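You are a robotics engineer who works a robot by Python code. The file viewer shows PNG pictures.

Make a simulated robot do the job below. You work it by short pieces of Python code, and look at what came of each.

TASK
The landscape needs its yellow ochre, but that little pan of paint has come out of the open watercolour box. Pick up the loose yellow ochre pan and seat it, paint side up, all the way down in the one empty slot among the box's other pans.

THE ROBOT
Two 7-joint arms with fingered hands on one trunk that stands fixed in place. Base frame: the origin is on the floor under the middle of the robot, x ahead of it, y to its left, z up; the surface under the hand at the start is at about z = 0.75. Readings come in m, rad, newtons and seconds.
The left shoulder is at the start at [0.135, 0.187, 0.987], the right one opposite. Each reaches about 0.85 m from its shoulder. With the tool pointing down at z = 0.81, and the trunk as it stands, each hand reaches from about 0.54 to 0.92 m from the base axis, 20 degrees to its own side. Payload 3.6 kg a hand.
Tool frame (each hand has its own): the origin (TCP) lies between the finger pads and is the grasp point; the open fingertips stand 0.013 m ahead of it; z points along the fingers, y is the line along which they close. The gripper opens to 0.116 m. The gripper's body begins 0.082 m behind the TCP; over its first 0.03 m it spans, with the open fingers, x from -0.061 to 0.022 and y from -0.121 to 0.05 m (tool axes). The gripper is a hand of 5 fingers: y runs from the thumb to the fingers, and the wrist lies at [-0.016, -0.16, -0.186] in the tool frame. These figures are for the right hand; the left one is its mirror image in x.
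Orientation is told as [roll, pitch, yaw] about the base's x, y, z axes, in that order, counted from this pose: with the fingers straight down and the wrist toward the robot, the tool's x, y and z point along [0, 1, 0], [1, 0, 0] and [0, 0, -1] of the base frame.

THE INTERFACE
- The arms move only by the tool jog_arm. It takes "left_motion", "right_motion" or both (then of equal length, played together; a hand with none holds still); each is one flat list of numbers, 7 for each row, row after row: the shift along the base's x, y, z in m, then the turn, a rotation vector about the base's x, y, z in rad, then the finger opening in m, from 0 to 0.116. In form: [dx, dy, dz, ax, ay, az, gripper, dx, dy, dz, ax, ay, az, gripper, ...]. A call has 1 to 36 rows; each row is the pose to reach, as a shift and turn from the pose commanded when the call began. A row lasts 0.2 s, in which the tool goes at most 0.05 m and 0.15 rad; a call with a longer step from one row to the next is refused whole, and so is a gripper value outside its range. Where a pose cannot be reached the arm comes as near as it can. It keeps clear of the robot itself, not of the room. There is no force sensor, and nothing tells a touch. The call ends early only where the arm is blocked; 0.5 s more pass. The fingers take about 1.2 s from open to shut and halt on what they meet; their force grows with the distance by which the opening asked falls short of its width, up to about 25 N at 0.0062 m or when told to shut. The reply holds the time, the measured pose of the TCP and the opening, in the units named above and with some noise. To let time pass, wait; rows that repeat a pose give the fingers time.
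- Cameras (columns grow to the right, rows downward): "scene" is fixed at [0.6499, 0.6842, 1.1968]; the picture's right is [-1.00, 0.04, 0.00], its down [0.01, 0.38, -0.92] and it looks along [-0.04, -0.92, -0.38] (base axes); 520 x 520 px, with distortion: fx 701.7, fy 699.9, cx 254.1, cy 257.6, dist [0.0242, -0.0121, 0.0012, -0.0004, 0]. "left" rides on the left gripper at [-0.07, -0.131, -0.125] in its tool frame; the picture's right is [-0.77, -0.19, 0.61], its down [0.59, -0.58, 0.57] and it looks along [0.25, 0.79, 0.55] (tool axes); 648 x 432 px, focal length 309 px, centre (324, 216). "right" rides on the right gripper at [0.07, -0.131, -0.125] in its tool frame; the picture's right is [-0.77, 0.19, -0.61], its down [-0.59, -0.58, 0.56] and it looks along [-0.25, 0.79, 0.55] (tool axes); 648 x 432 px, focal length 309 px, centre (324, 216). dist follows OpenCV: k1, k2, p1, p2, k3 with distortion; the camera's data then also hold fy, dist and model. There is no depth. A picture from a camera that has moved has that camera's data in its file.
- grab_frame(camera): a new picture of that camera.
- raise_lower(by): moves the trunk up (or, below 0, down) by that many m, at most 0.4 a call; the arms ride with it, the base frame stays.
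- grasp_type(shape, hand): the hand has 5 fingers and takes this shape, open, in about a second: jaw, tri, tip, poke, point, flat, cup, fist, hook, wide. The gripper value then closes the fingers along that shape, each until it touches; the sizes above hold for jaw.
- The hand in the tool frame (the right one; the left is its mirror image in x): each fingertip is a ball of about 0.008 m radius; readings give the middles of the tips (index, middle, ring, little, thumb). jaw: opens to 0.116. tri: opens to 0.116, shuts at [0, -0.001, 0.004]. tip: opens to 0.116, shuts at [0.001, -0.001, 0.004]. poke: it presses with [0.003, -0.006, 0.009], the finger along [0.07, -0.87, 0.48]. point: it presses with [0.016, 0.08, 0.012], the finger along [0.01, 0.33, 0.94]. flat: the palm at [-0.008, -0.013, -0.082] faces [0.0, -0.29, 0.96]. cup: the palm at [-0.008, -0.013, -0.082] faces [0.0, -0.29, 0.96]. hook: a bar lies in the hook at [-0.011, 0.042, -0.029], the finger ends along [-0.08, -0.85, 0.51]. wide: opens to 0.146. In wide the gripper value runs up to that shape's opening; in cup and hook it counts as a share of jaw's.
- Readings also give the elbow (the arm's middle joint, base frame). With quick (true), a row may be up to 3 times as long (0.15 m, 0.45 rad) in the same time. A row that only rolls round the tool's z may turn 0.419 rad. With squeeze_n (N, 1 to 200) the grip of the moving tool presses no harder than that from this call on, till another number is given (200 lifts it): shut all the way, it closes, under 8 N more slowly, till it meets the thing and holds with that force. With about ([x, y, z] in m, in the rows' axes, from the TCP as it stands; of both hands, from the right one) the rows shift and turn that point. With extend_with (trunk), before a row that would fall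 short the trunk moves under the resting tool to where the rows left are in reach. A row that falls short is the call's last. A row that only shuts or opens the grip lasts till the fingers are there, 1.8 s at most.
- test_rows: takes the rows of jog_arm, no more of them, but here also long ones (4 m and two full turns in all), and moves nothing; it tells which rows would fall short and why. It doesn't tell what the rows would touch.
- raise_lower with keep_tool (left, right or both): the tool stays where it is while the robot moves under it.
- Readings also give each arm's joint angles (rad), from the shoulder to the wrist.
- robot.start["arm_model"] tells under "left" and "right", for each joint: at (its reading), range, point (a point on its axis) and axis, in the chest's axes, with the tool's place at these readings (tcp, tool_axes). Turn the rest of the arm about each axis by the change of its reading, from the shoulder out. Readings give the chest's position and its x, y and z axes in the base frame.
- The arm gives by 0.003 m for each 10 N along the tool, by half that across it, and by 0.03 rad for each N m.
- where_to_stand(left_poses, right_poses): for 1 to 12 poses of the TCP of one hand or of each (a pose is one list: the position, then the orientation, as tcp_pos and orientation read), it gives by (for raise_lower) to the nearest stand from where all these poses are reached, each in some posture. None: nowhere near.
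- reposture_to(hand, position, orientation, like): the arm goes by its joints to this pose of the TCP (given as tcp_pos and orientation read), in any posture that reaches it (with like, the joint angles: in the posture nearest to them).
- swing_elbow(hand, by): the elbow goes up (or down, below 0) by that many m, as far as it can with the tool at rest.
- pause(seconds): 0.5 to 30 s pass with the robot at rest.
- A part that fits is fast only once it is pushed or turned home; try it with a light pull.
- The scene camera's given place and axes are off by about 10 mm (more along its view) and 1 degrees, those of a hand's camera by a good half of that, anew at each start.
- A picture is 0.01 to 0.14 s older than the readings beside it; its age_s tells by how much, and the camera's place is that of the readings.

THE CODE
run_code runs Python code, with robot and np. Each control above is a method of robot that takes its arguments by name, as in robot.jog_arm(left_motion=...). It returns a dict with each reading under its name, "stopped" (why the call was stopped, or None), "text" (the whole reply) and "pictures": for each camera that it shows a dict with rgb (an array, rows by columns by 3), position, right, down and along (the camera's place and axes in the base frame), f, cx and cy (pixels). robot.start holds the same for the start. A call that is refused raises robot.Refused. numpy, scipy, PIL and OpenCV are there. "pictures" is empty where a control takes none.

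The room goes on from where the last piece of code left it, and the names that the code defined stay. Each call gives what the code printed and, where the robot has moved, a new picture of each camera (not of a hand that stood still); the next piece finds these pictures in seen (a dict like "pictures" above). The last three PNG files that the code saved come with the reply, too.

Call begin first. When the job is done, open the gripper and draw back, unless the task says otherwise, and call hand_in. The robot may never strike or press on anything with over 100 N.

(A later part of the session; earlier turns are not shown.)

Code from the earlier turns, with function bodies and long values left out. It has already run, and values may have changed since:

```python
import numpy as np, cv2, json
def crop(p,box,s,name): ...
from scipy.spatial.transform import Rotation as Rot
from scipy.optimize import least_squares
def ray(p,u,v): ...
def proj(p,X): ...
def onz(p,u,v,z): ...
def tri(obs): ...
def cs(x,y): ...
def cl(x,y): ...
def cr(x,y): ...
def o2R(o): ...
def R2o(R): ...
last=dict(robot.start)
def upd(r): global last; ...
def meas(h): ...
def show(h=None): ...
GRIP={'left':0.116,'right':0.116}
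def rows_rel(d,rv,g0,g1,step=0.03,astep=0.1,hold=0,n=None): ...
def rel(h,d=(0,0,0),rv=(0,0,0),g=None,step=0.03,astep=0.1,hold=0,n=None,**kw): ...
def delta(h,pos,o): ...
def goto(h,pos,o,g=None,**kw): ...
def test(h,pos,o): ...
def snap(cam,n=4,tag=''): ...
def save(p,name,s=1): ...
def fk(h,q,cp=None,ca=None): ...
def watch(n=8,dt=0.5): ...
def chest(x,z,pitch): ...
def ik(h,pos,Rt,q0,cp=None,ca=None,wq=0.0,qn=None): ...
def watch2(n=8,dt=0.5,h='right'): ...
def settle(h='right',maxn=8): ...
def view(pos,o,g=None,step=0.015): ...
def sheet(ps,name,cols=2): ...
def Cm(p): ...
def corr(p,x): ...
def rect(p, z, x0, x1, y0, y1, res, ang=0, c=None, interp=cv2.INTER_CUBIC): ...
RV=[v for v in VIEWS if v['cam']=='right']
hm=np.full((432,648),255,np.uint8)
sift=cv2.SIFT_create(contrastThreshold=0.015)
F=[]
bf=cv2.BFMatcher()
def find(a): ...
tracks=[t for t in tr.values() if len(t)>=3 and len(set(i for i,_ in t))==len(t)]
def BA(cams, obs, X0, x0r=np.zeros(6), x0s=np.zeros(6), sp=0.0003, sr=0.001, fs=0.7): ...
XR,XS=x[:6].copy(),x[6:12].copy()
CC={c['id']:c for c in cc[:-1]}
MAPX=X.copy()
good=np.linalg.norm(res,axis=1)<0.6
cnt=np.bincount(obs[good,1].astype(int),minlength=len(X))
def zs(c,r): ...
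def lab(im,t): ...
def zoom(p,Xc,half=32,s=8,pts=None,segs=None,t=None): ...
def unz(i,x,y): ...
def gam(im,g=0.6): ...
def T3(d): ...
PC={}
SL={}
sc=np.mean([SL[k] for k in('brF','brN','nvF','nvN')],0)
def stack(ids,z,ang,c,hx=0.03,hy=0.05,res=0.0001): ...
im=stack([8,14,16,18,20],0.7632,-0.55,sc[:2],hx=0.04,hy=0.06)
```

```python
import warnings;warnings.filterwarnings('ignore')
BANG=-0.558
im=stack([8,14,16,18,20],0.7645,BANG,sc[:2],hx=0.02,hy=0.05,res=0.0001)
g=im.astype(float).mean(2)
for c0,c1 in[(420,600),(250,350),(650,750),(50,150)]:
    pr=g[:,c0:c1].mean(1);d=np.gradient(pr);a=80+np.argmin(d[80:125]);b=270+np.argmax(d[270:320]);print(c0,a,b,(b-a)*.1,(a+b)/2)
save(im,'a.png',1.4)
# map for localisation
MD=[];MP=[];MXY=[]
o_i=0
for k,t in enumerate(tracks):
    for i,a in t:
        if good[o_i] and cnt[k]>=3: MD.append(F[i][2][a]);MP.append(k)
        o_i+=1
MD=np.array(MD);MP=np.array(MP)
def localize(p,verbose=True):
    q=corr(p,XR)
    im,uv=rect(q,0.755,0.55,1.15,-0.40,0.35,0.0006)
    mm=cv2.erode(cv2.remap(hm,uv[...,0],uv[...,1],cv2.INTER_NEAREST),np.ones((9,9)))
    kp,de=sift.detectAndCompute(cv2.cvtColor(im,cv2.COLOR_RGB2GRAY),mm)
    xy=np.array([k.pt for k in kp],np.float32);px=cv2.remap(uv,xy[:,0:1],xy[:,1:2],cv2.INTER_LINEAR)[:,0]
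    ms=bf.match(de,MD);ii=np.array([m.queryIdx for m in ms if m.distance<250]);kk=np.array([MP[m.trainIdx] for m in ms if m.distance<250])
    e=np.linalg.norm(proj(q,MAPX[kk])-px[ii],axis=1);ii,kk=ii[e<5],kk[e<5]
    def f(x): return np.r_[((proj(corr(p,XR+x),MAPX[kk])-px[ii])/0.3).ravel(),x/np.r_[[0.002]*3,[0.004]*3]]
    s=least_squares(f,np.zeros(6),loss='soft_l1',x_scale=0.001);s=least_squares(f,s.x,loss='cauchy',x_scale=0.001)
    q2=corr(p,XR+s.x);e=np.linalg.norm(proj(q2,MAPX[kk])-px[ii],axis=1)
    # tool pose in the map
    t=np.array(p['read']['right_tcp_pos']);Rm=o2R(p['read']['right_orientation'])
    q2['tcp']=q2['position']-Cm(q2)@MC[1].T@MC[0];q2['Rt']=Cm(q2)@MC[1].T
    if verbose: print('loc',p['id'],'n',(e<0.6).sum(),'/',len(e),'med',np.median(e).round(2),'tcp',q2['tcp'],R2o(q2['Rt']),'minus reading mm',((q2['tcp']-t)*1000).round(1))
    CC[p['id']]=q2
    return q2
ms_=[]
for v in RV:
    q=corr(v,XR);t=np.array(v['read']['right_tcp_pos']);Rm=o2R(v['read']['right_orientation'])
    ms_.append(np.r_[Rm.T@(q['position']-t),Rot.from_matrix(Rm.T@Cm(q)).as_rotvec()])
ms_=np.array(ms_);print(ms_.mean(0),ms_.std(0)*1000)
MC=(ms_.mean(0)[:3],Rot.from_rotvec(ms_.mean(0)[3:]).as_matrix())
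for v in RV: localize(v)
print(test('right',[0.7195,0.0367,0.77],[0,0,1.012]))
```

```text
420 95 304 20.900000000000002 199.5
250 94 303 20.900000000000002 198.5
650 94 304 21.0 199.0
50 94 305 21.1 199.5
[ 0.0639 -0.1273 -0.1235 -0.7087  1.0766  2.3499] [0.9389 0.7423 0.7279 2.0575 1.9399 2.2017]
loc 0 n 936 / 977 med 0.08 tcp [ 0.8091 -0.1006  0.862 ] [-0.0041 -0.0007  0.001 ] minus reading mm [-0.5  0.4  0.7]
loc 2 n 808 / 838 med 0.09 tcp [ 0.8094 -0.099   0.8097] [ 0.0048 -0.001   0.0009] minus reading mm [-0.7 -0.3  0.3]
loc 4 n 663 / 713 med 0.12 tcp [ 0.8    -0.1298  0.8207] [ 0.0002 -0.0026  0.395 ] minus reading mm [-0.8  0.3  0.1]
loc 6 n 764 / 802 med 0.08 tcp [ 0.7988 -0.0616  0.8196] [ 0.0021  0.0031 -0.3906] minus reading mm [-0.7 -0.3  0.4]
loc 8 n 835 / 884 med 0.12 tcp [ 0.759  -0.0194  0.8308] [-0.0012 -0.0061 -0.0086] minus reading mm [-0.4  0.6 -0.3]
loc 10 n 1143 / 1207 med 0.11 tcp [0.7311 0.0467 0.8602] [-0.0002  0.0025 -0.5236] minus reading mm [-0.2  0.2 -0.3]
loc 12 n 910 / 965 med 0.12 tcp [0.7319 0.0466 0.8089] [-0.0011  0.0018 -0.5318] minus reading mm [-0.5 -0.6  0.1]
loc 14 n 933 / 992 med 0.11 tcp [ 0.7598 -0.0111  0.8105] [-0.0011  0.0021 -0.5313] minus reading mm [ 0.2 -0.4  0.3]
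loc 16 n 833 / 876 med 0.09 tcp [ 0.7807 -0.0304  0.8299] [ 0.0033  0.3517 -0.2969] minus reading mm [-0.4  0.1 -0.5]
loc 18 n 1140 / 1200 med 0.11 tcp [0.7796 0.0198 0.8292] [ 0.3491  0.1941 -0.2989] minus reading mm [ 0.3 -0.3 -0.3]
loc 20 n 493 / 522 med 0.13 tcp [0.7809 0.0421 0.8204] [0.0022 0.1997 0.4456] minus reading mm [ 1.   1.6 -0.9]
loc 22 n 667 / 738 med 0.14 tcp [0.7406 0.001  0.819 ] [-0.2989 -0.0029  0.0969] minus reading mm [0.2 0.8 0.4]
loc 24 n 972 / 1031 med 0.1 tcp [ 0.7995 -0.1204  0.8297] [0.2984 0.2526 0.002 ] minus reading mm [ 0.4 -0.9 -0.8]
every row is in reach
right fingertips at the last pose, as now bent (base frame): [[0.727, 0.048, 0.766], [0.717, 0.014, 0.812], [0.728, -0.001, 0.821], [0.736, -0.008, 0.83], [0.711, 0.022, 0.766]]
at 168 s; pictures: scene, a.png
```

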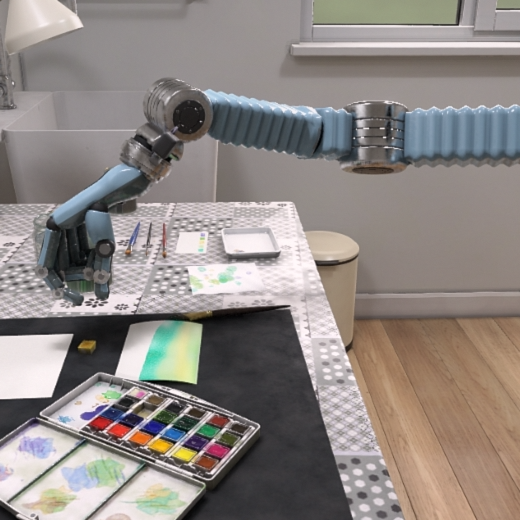

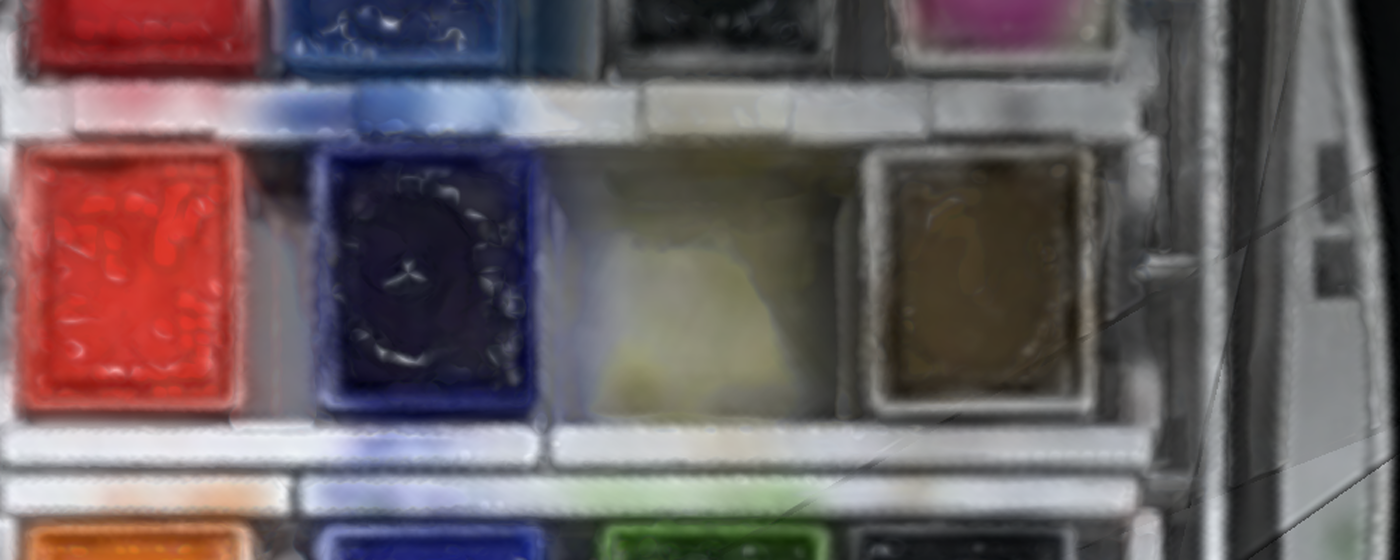

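```python
PAN=np.array([0.8041,-0.1139,0.761]);PYAW=np.radians(-9.5)
def boxsegs(c,yaw,top=(0.016,0.0192),bot=(0.0148,0.0179),h=0.0095,Rm=None,col=(255,0,255)):
    Rz=Rot.from_rotvec([0,0,yaw]).as_matrix() if Rm is None else Rm
    sq=np.array([[1,1],[1,-1],[-1,-1],[-1,1],[1,1]])/2
    T=np.c_[sq*top,np.zeros(5)]@Rz.T+c;B=np.c_[sq*bot,-h*np.ones(5)]@Rz.T+c
    return [(T,col),(B,col)]+[(np.array([T[i],B[i]]),col) for i in range(4)]
def ballsegs(p,c,r=0.008,col=(0,255,0)):
    d=c-p['position'];d/=np.linalg.norm(d);a=np.cross(d,[0,0,1]);a/=np.linalg.norm(a);b=np.cross(d,a)
    th=np.linspace(0,2*np.pi,40)[:,None];return [(c+r*(np.cos(th)*a+np.sin(th)*b),col)]
def tips(q):
    ft=np.array(q['read']['right_fingertips']);return q['tcp']+ft[[0,4]]@q['Rt'].T
def look(n=6):
    settle();p=snap('right',n);q=localize(p);s=corr(snap('scene',n),XS);return q,s
goto('right',[PAN[0],PAN[1],0.795],[0,0,PYAW],g=0.034,step=0.012,astep=0.05)
q,s=look();tp=tips(q);print(tp,last['right_gripper_width'],last['right_fingertips'])
def pair(q,s,c,segs=[],name='a.png',hq=50,hs=40):
    tp=tips(q)
    a=zoom(q,c,half=hq,s=700//(2*hq),segs=segs+ballsegs(q,tp[0])+ballsegs(q,tp[1]))
    b=zoom(s,c,half=hs,s=700//(2*hs),segs=segs+ballsegs(s,tp[0])+ballsegs(s,tp[1]))
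    a0=zoom(q,c,half=hq,s=700//(2*hq));b0=zoom(s,c,half=hs,s=700//(2*hs))
    pad=lambda im:np.pad(gam(im,0.7),((0,700-im.shape[0]),(0,700-im.shape[1]),(0,0)))
    sheet([pad(a),pad(b),pad(a0),pad(b0)],name)
pair(q,s,PAN+[0,0,0.018],boxsegs(PAN,PYAW))
im=stack([0,2,4,8],0.761,PYAW,PAN[:2],hx=0.015,hy=0.015,res=0.00005)
cv2.rectangle(im,(300-192,300-160),(300+192,300+160),(255,0,255),1);save(gam(im),'b.png')
```

```text
loc 26 n 584 / 619 med 0.11 tcp [ 0.8053 -0.115   0.7948] [-0.0028  0.0009 -0.1623] minus reading mm [ 0.   0.4 -0.8]
[[ 0.8284 -0.1188  0.7906]
 [ 0.7795 -0.1102  0.791 ]] 0.0347 [[0.0, 0.0234, 0.0042], [-0.0089, -0.0192, -0.0403], [-0.0254, -0.0275, -0.051], [-0.0371, -0.0284, -0.0594], [0.0005, -0.0263, 0.0038]]
at 172 s; pictures: scene, right, a.png, b.png
```

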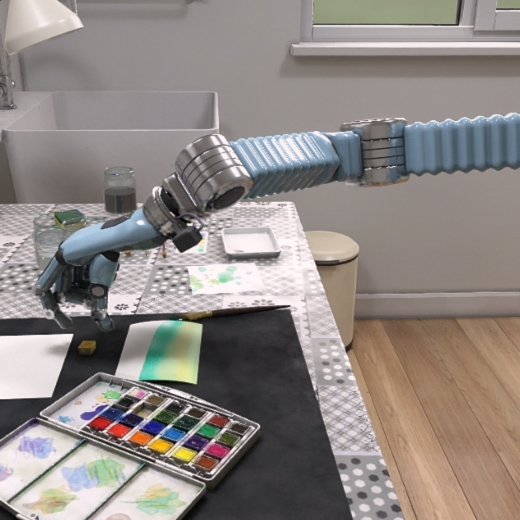

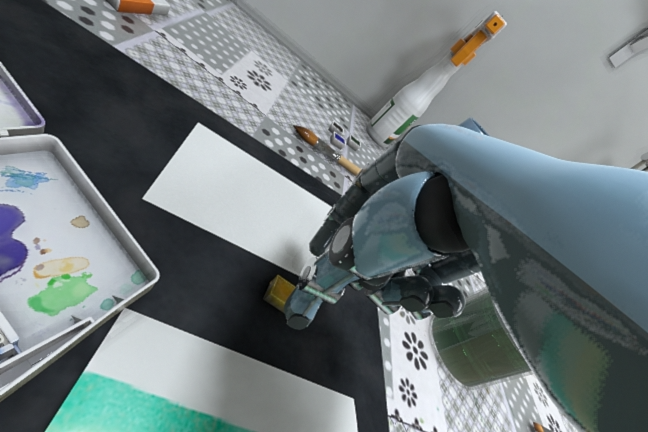

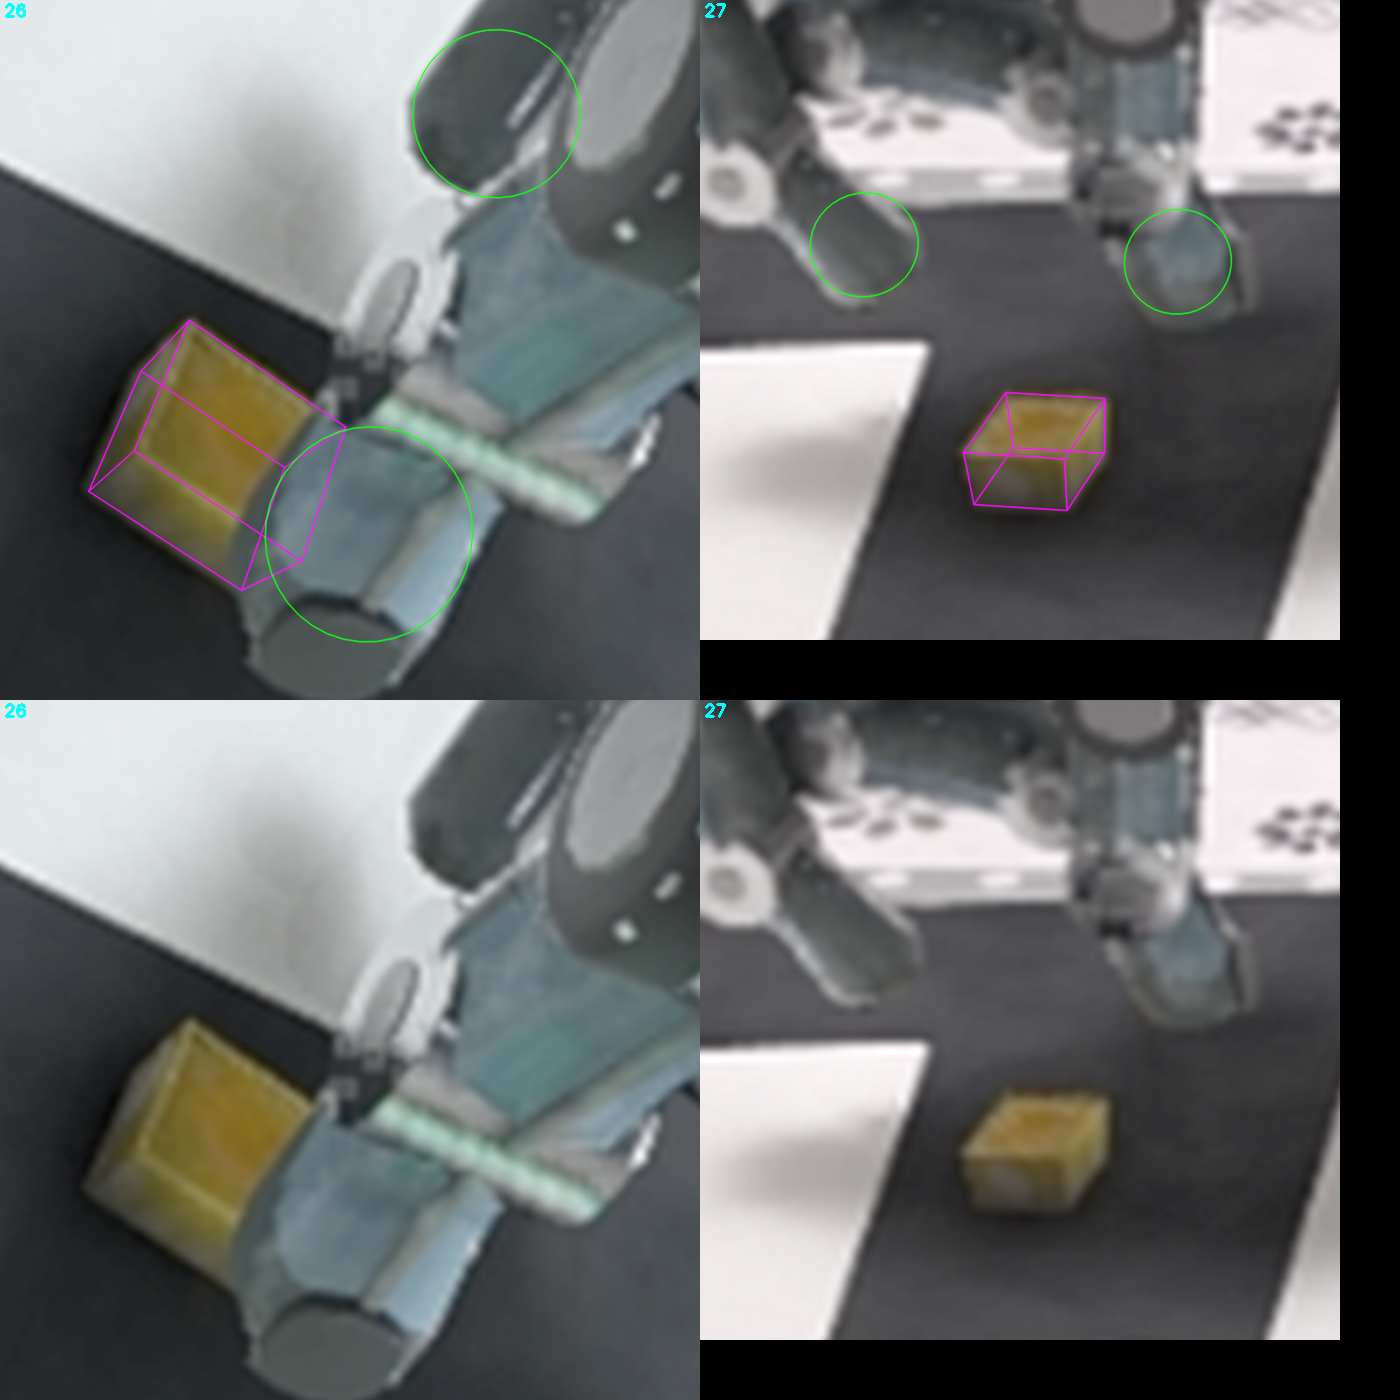

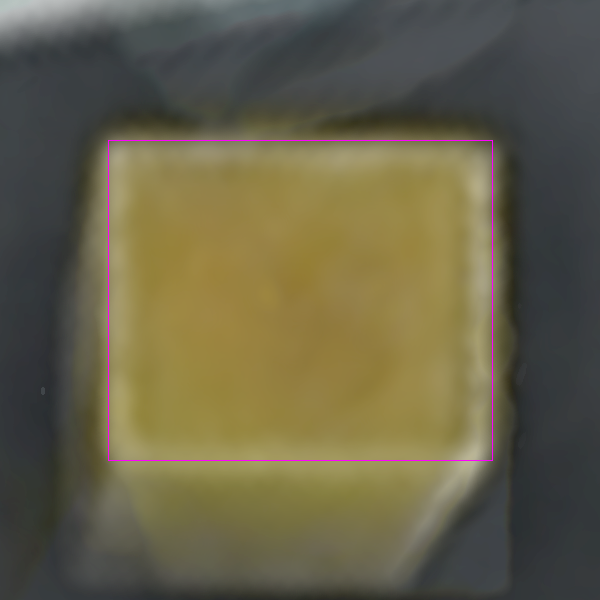

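```python
outs=[]
for g in(0.026,0.021,0.016):
    rel('right',g=g,hold=2);q,s=look();tp=tips(q);print(g,last['right_gripper_width'],last['right_fingertips'][0],last['right_fingertips'][4])
    c=tp.mean(0)
    outs.append((gam(zoom(q,c,half=42,s=6,segs=ballsegs(q,tp[0])+ballsegs(q,tp[1])),0.7),gam(zoom(s,c,half=36,s=7,segs=ballsegs(s,tp[0])+ballsegs(s,tp[1])),0.7)))
sheet([o[0] for o in outs]+[o[1] for o in outs],'a.png',3)
```

```text
loc 28 n 565 / 595 med 0.11 tcp [ 0.8053 -0.1149  0.7948] [-0.0027  0.001  -0.1622] minus reading mm [ 0.   0.5 -0.7]
0.026 0.0261 [0.0, 0.0211, 0.0057] [0.0008, -0.0227, 0.0044]
loc 30 n 580 / 613 med 0.12 tcp [ 0.8053 -0.1149  0.7948] [-0.0027  0.001  -0.1622] minus reading mm [ 0.   0.5 -0.7]
0.021 0.0222 [0.0002, 0.0189, 0.0046] [0.0014, -0.021, 0.0054]
loc 32 n 575 / 602 med 0.12 tcp [ 0.8053 -0.1149  0.7948] [-0.0028  0.0009 -0.1623] minus reading mm [ 0.   0.5 -0.8]
0.016 0.0158 [0.0008, 0.0166, 0.0036] [0.0006, -0.0169, 0.0036]
at 182 s; pictures: scene, right, a.png
```

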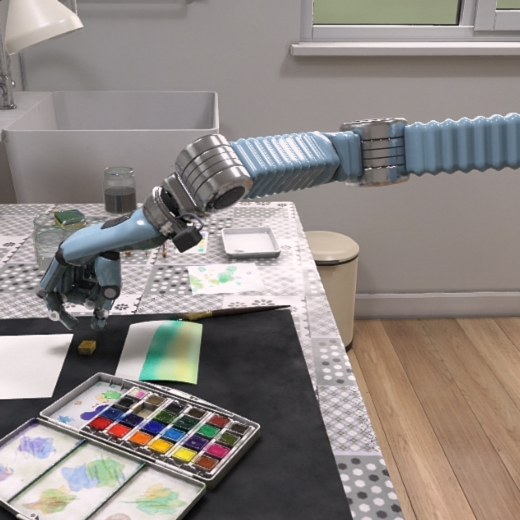

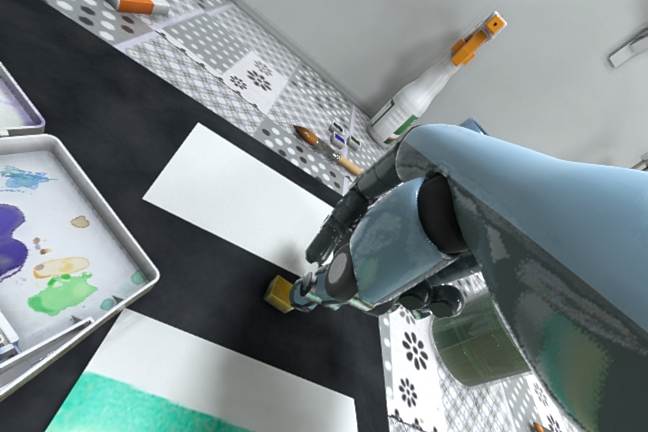

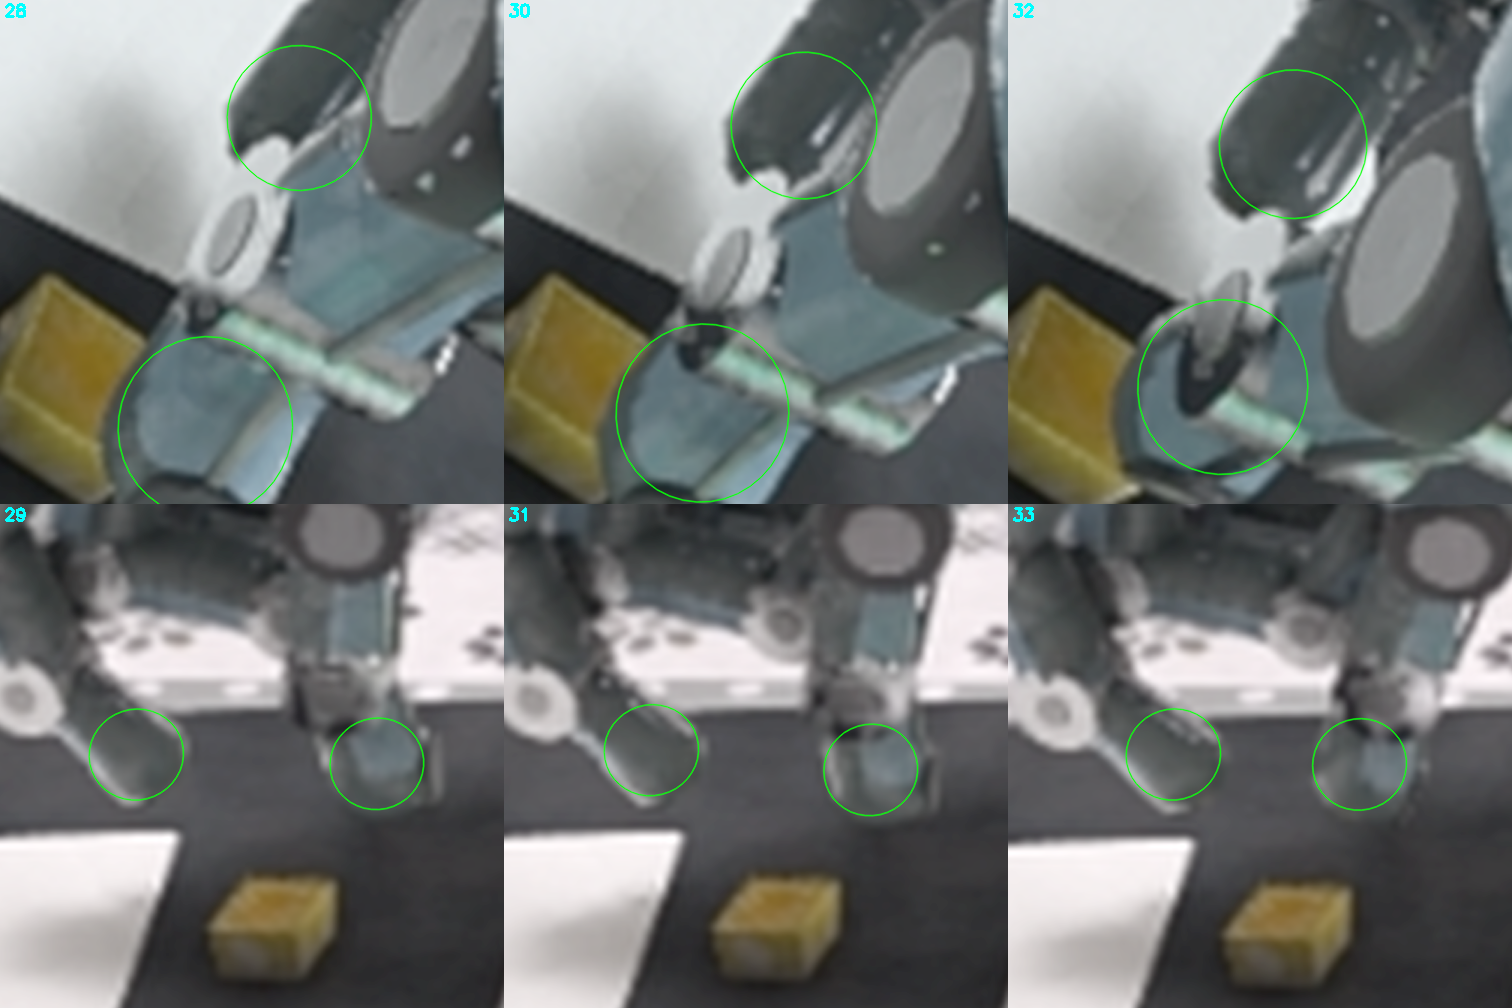

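```python
def servo(pos,o,tol=0.0004,atol=0.006,n=4,step=0.005,q=None,nf=3):
    Rt=o2R(o) if np.shape(o)==(3,) else o
    for i in range(n+1):
        if q is None: settle();q=localize(snap('right',nf))
        d=np.array(pos)-q['tcp'];rv=Rot.from_matrix(Rt@q['Rt'].T).as_rotvec()
        if (np.abs(d).max()<tol and np.abs(rv).max()<atol) or i==n: break
        r=rel('right',d,rv,step=step,astep=0.04);q=None
        if r['stopped']: settle();q=localize(snap('right',nf));break
    print('servo err mm',(d*1000).round(2),rv.round(3));return q
rel('right',g=0.023,hold=2)
Rp=o2R([0,0,PYAW]);GXY=PAN-Rp@np.array([0.0006,-0.0005,0])
q=servo([GXY[0],GXY[1],0.777],Rp)
q,s=look();print(last['right_gripper_width'],tips(q))
pair(q,s,PAN+[0,0,0.006],boxsegs(PAN,PYAW),hq=43,hs=35)
```

```text
loc 34 n 565 / 598 med 0.12 tcp [ 0.8053 -0.1149  0.7948] [-0.0027  0.0009 -0.1622] minus reading mm [ 0.   0.5 -0.7]
loc 35 n 482 / 527 med 0.13 tcp [ 0.8041 -0.115   0.7772] [-0.0025  0.0009 -0.1623] minus reading mm [ 0.8  0.  -1.1]
loc 36 n 498 / 541 med 0.12 tcp [ 0.8045 -0.1144  0.7769] [ 0.0056  0.0023 -0.1712] minus reading mm [ 0.7 -1.   0.3]
servo err mm [-0.05 -0.17  0.07] [-0.006 -0.001  0.005]
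loc 37 n 495 / 538 med 0.13 tcp [ 0.8046 -0.1144  0.7769] [ 0.0057  0.0023 -0.171 ] minus reading mm [ 0.8 -1.1  0.3]
0.0232 [[ 0.8223 -0.1179  0.7723]
 [ 0.7829 -0.1094  0.7714]]
at 192 s; pictures: scene, right, a.png
```

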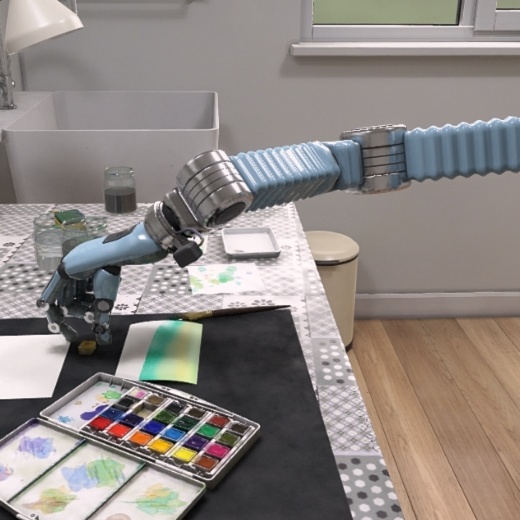

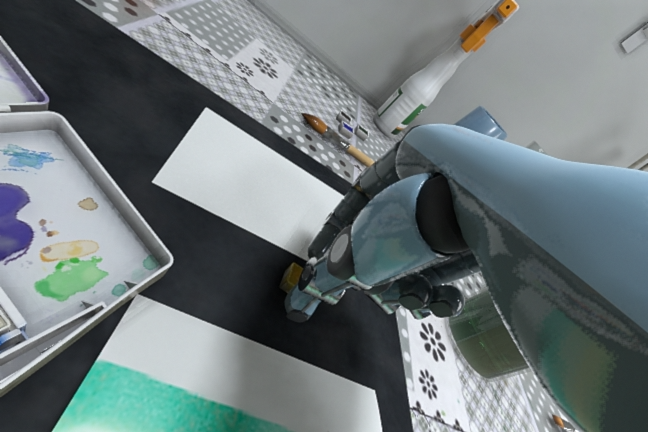

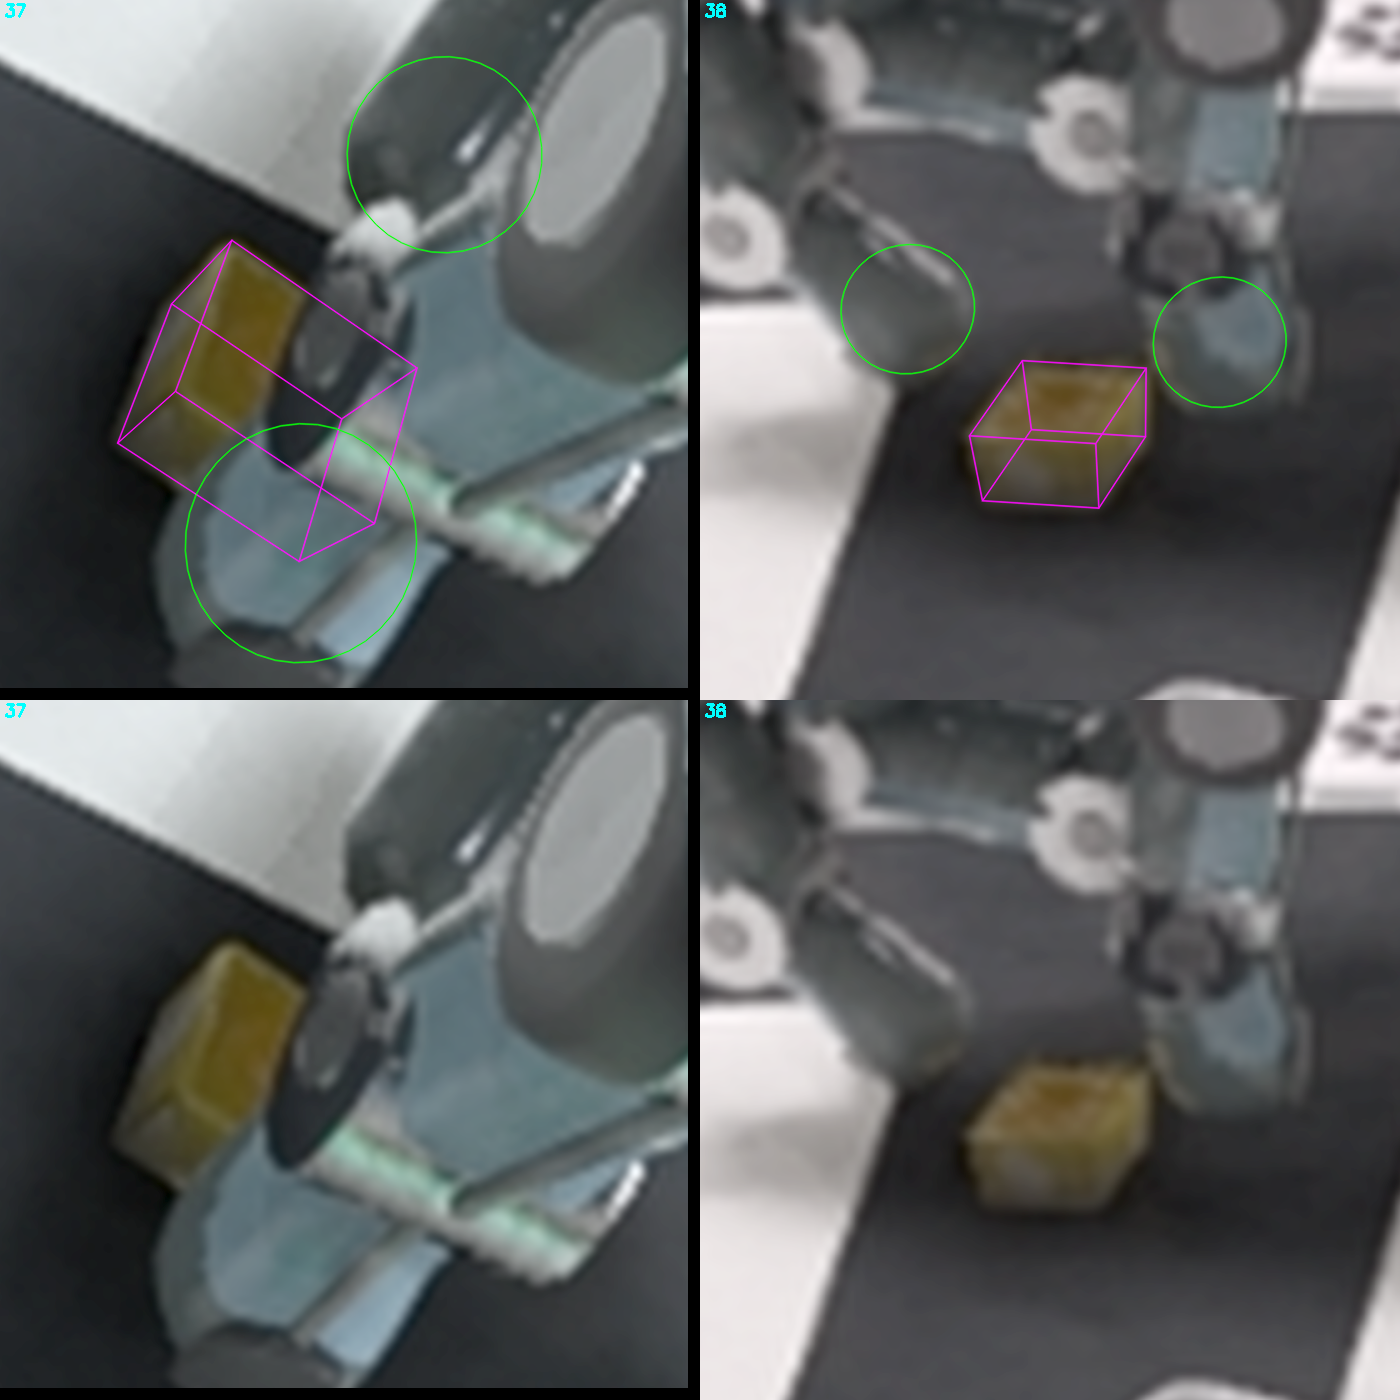

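```python
GXY=GXY+[0.0004,0,0]
q=servo([GXY[0],GXY[1],0.769],Rp,q=q,step=0.002,n=2);print(tips(q))
q=servo([GXY[0],GXY[1],0.7658],Rp,q=q,step=0.001,n=1)
q,s=look();print(last['right_gripper_width'],tips(q),last['right_fingertips'])
pair(q,s,PAN+[0,0,0.002],boxsegs(PAN,PYAW),hq=43,hs=35)
```

```text
loc 39 n 453 / 491 med 0.12 tcp [ 0.805  -0.1142  0.769 ] [ 0.0004 -0.0031 -0.1646] minus reading mm [-0.7 -0.7 -0.4]
servo err mm [-0.07 -0.37 -0.  ] [ 0.     0.003 -0.001]
[[ 0.8228 -0.1177  0.7645]
 [ 0.7833 -0.1094  0.7633]]
loc 40 n 403 / 447 med 0.12 tcp [ 0.8048 -0.1145  0.7661] [ 0.0007 -0.0032 -0.1641] minus reading mm [ 1.4 -1.  -0.7]
servo err mm [ 0.07 -0.06 -0.26] [-0.     0.003 -0.002]
loc 41 n 417 / 456 med 0.12 tcp [ 0.8048 -0.1145  0.7661] [ 0.0006 -0.0032 -0.1643] minus reading mm [ 1.4 -0.9 -0.7]
0.0232 [[ 0.8226 -0.118   0.7615]
 [ 0.7831 -0.1097  0.7604]] [[-0.0005, 0.0181, 0.0046], [-0.0103, -0.0197, -0.0409], [-0.0251, -0.0268, -0.0513], [-0.0371, -0.0284, -0.0594], [0.0012, -0.0222, 0.0056]]
at 200 s; pictures: scene, right, a.png
```

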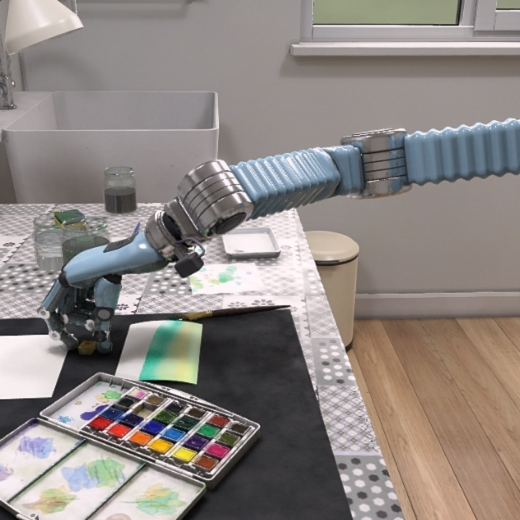

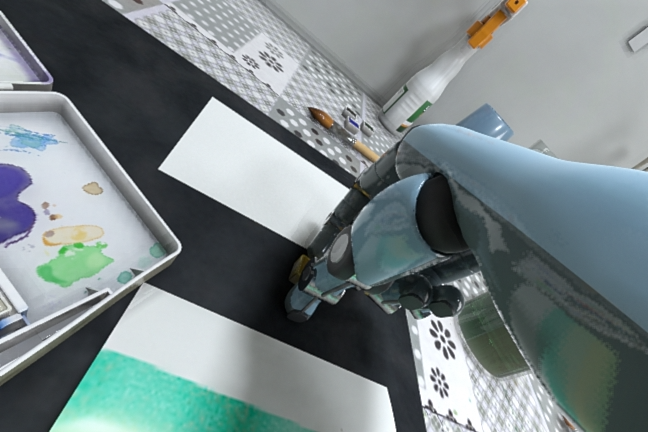

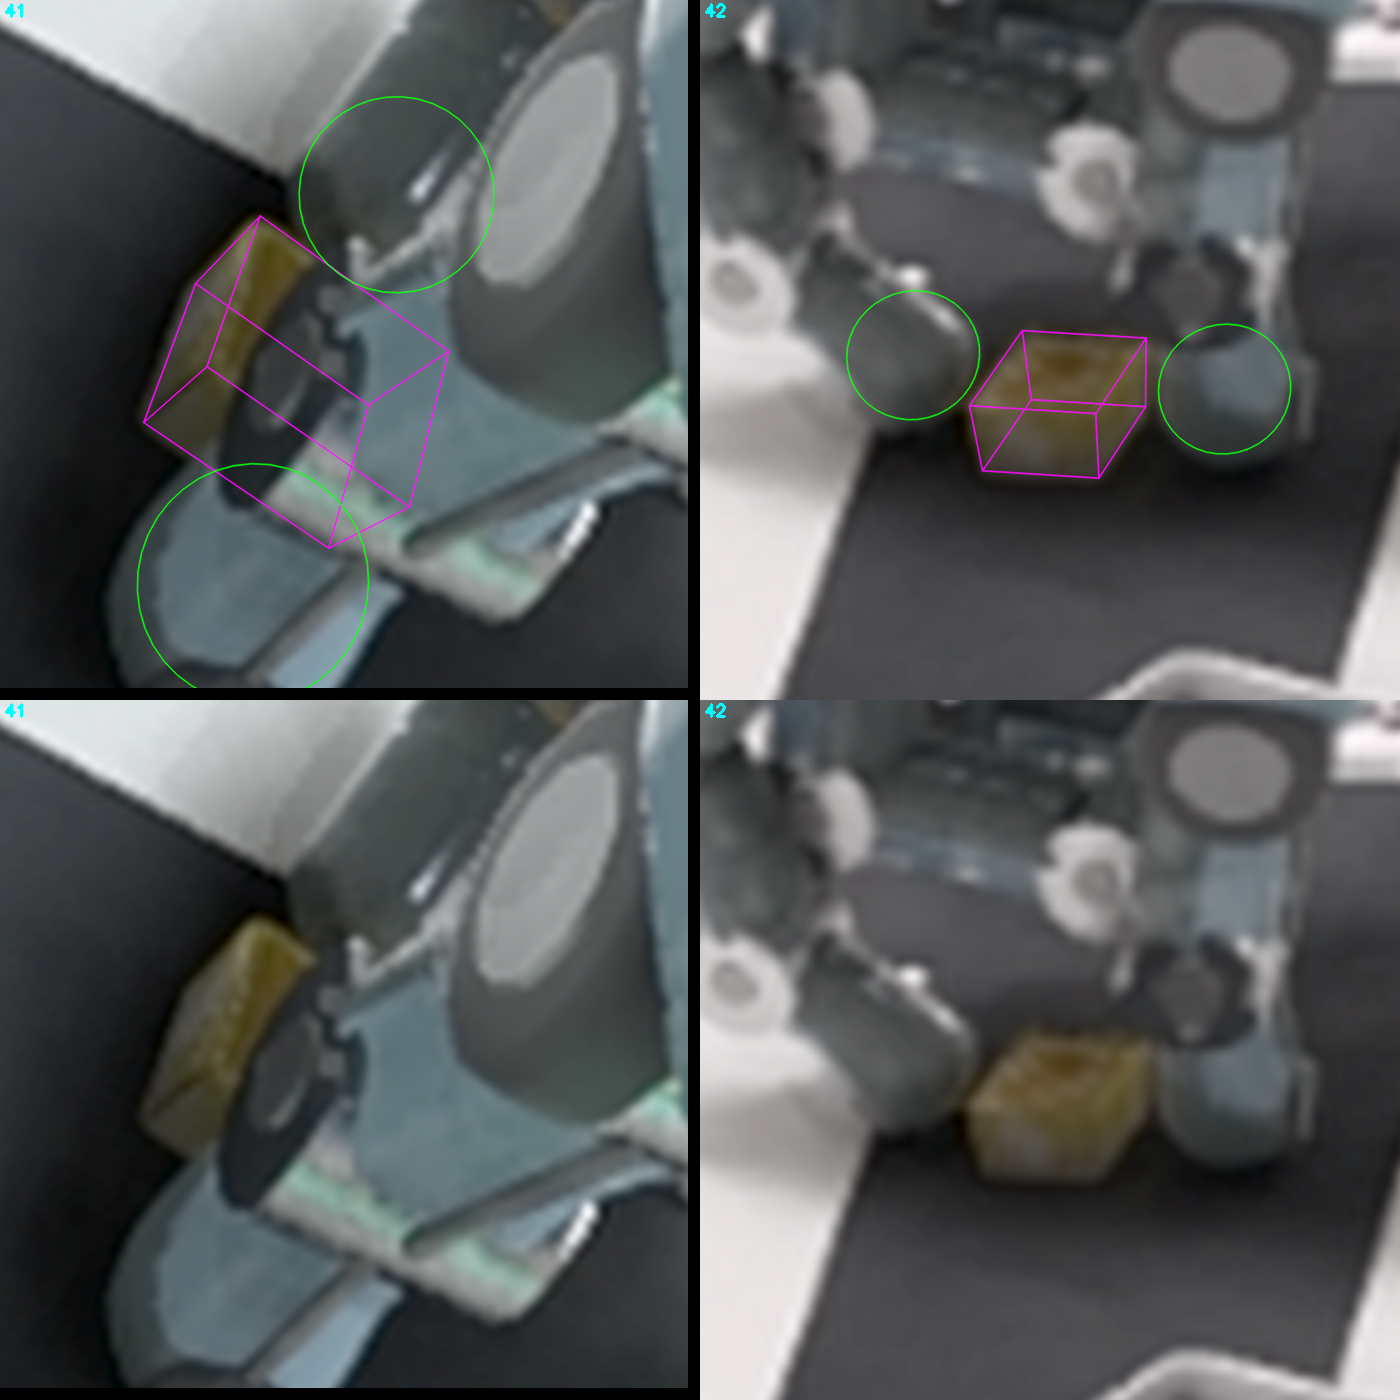

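```python
rel('right',g=0.0185,hold=2,squeeze_n=3)
q,s=look();print(last['right_gripper_width'],tips(q),last['right_fingertips'])
pair(q,s,PAN+[0,0,0.002],boxsegs(PAN,PYAW),hq=43,hs=35)
```

```text
loc 43 n 418 / 457 med 0.12 tcp [ 0.8048 -0.1145  0.766 ] [ 0.0005 -0.0032 -0.1643] minus reading mm [ 1.4 -1.  -0.8]
0.0157 [[ 0.8216 -0.1177  0.7615]
 [ 0.7856 -0.1117  0.7621]] [[-0.0004, 0.017, 0.0046], [-0.0097, -0.0202, -0.0424], [-0.026, -0.0256, -0.051], [-0.0367, -0.029, -0.0602], [-0.0004, -0.0195, 0.0039]]
at 203 s; pictures: scene, right, a.png
```

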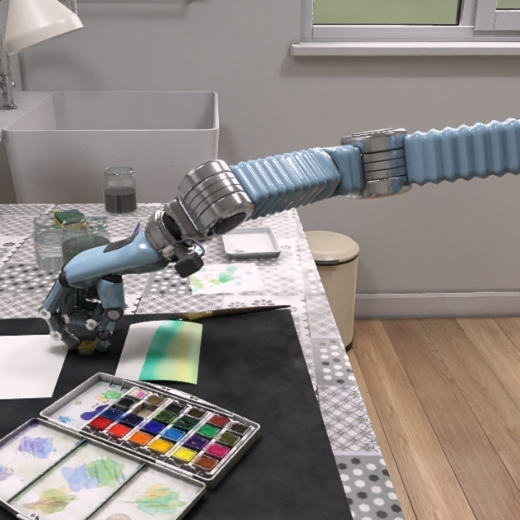

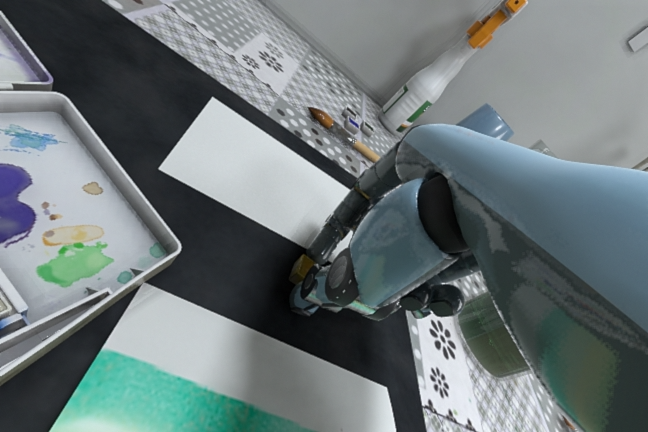

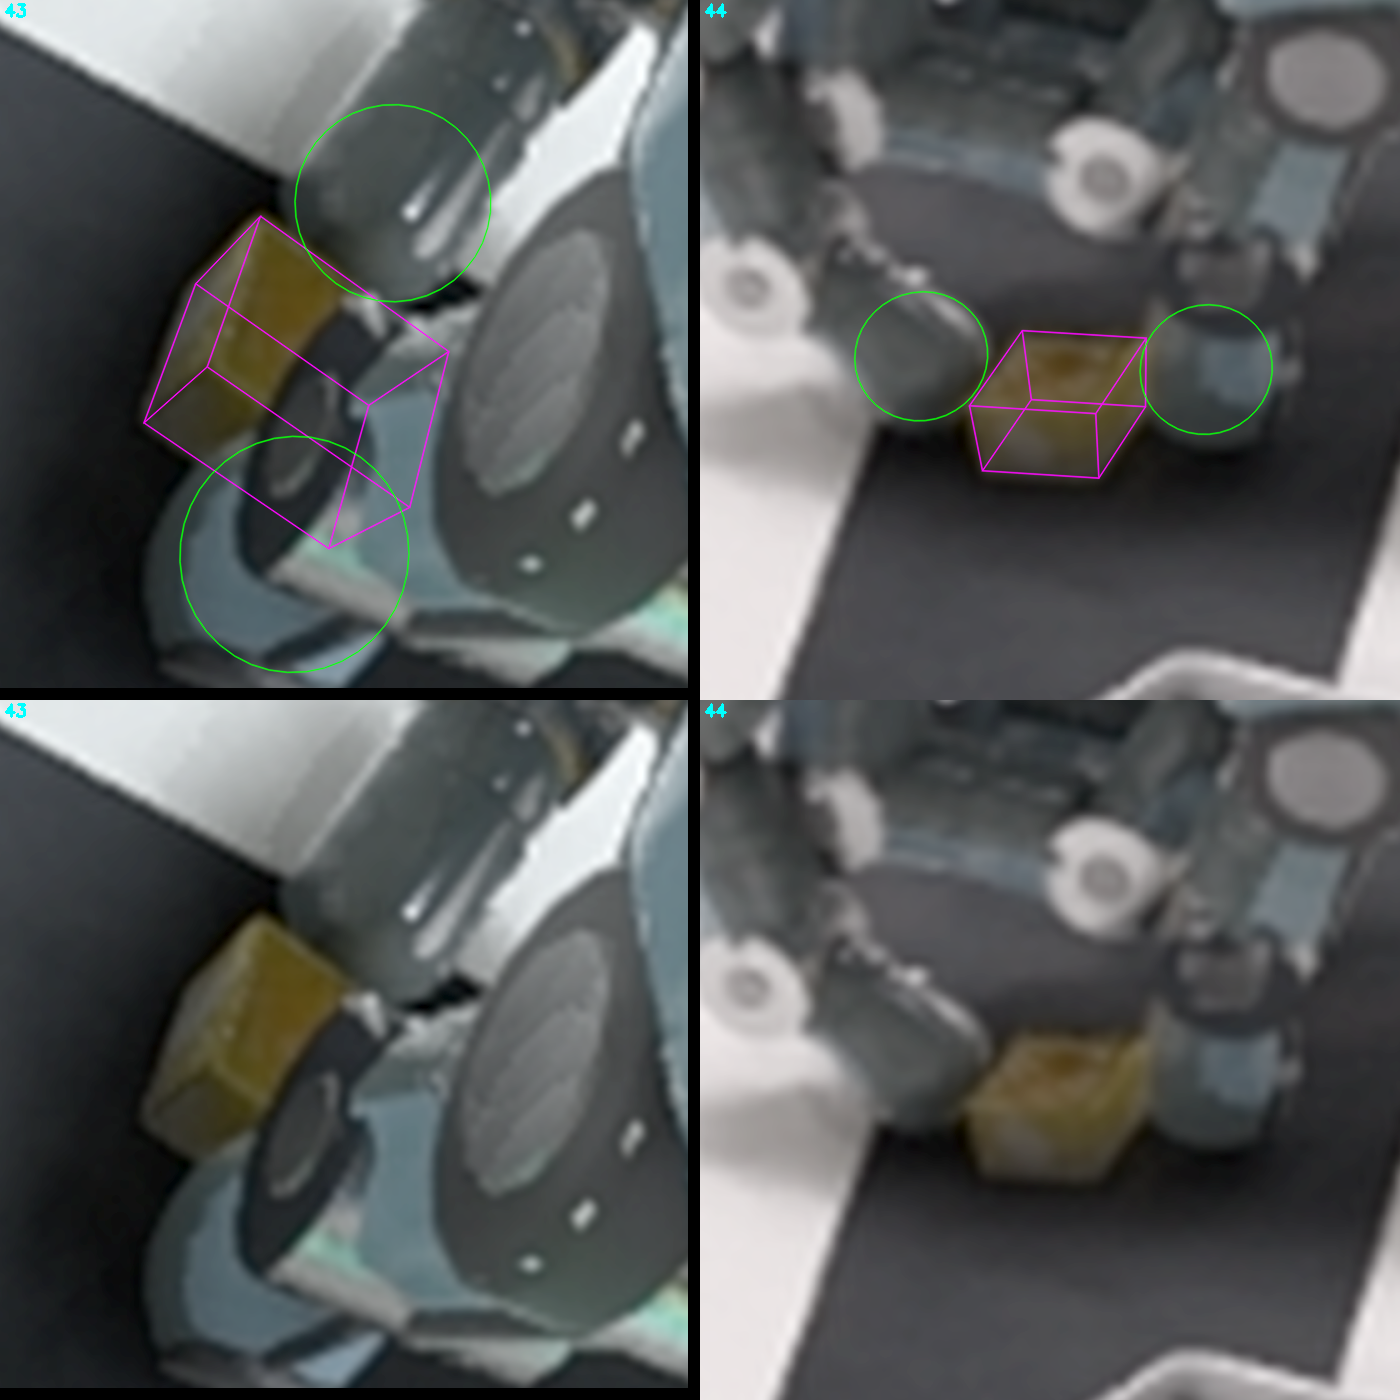

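```python
r=upd(robot.jog_arm(right_motion=[0,0,0,0,0,0,0.0]*3,squeeze_n=3));GRIP['right']=0.0
print(r['stopped'],r['right_gripper_width'])
q,s=look();print(last['right_gripper_width'],tips(q),last['right_fingertips'])
pair(q,s,PAN+[0,0,0.002],boxsegs(PAN,PYAW),hq=43,hs=35)
```

```text
None 0.0099
loc 45 n 410 / 451 med 0.11 tcp [ 0.8048 -0.1145  0.7661] [ 0.0006 -0.0033 -0.1642] minus reading mm [ 1.4 -0.9 -0.8]
0.0099 [[ 0.8205 -0.1166  0.7605]
 [ 0.7928 -0.1115  0.7616]] [[0.0005, 0.0158, 0.0056], [-0.0087, -0.0167, -0.0422], [-0.0264, -0.0267, -0.0578], [-0.0373, -0.0276, -0.0662], [0.001, -0.0124, 0.0045]]
at 206 s; pictures: scene, right, a.png
```

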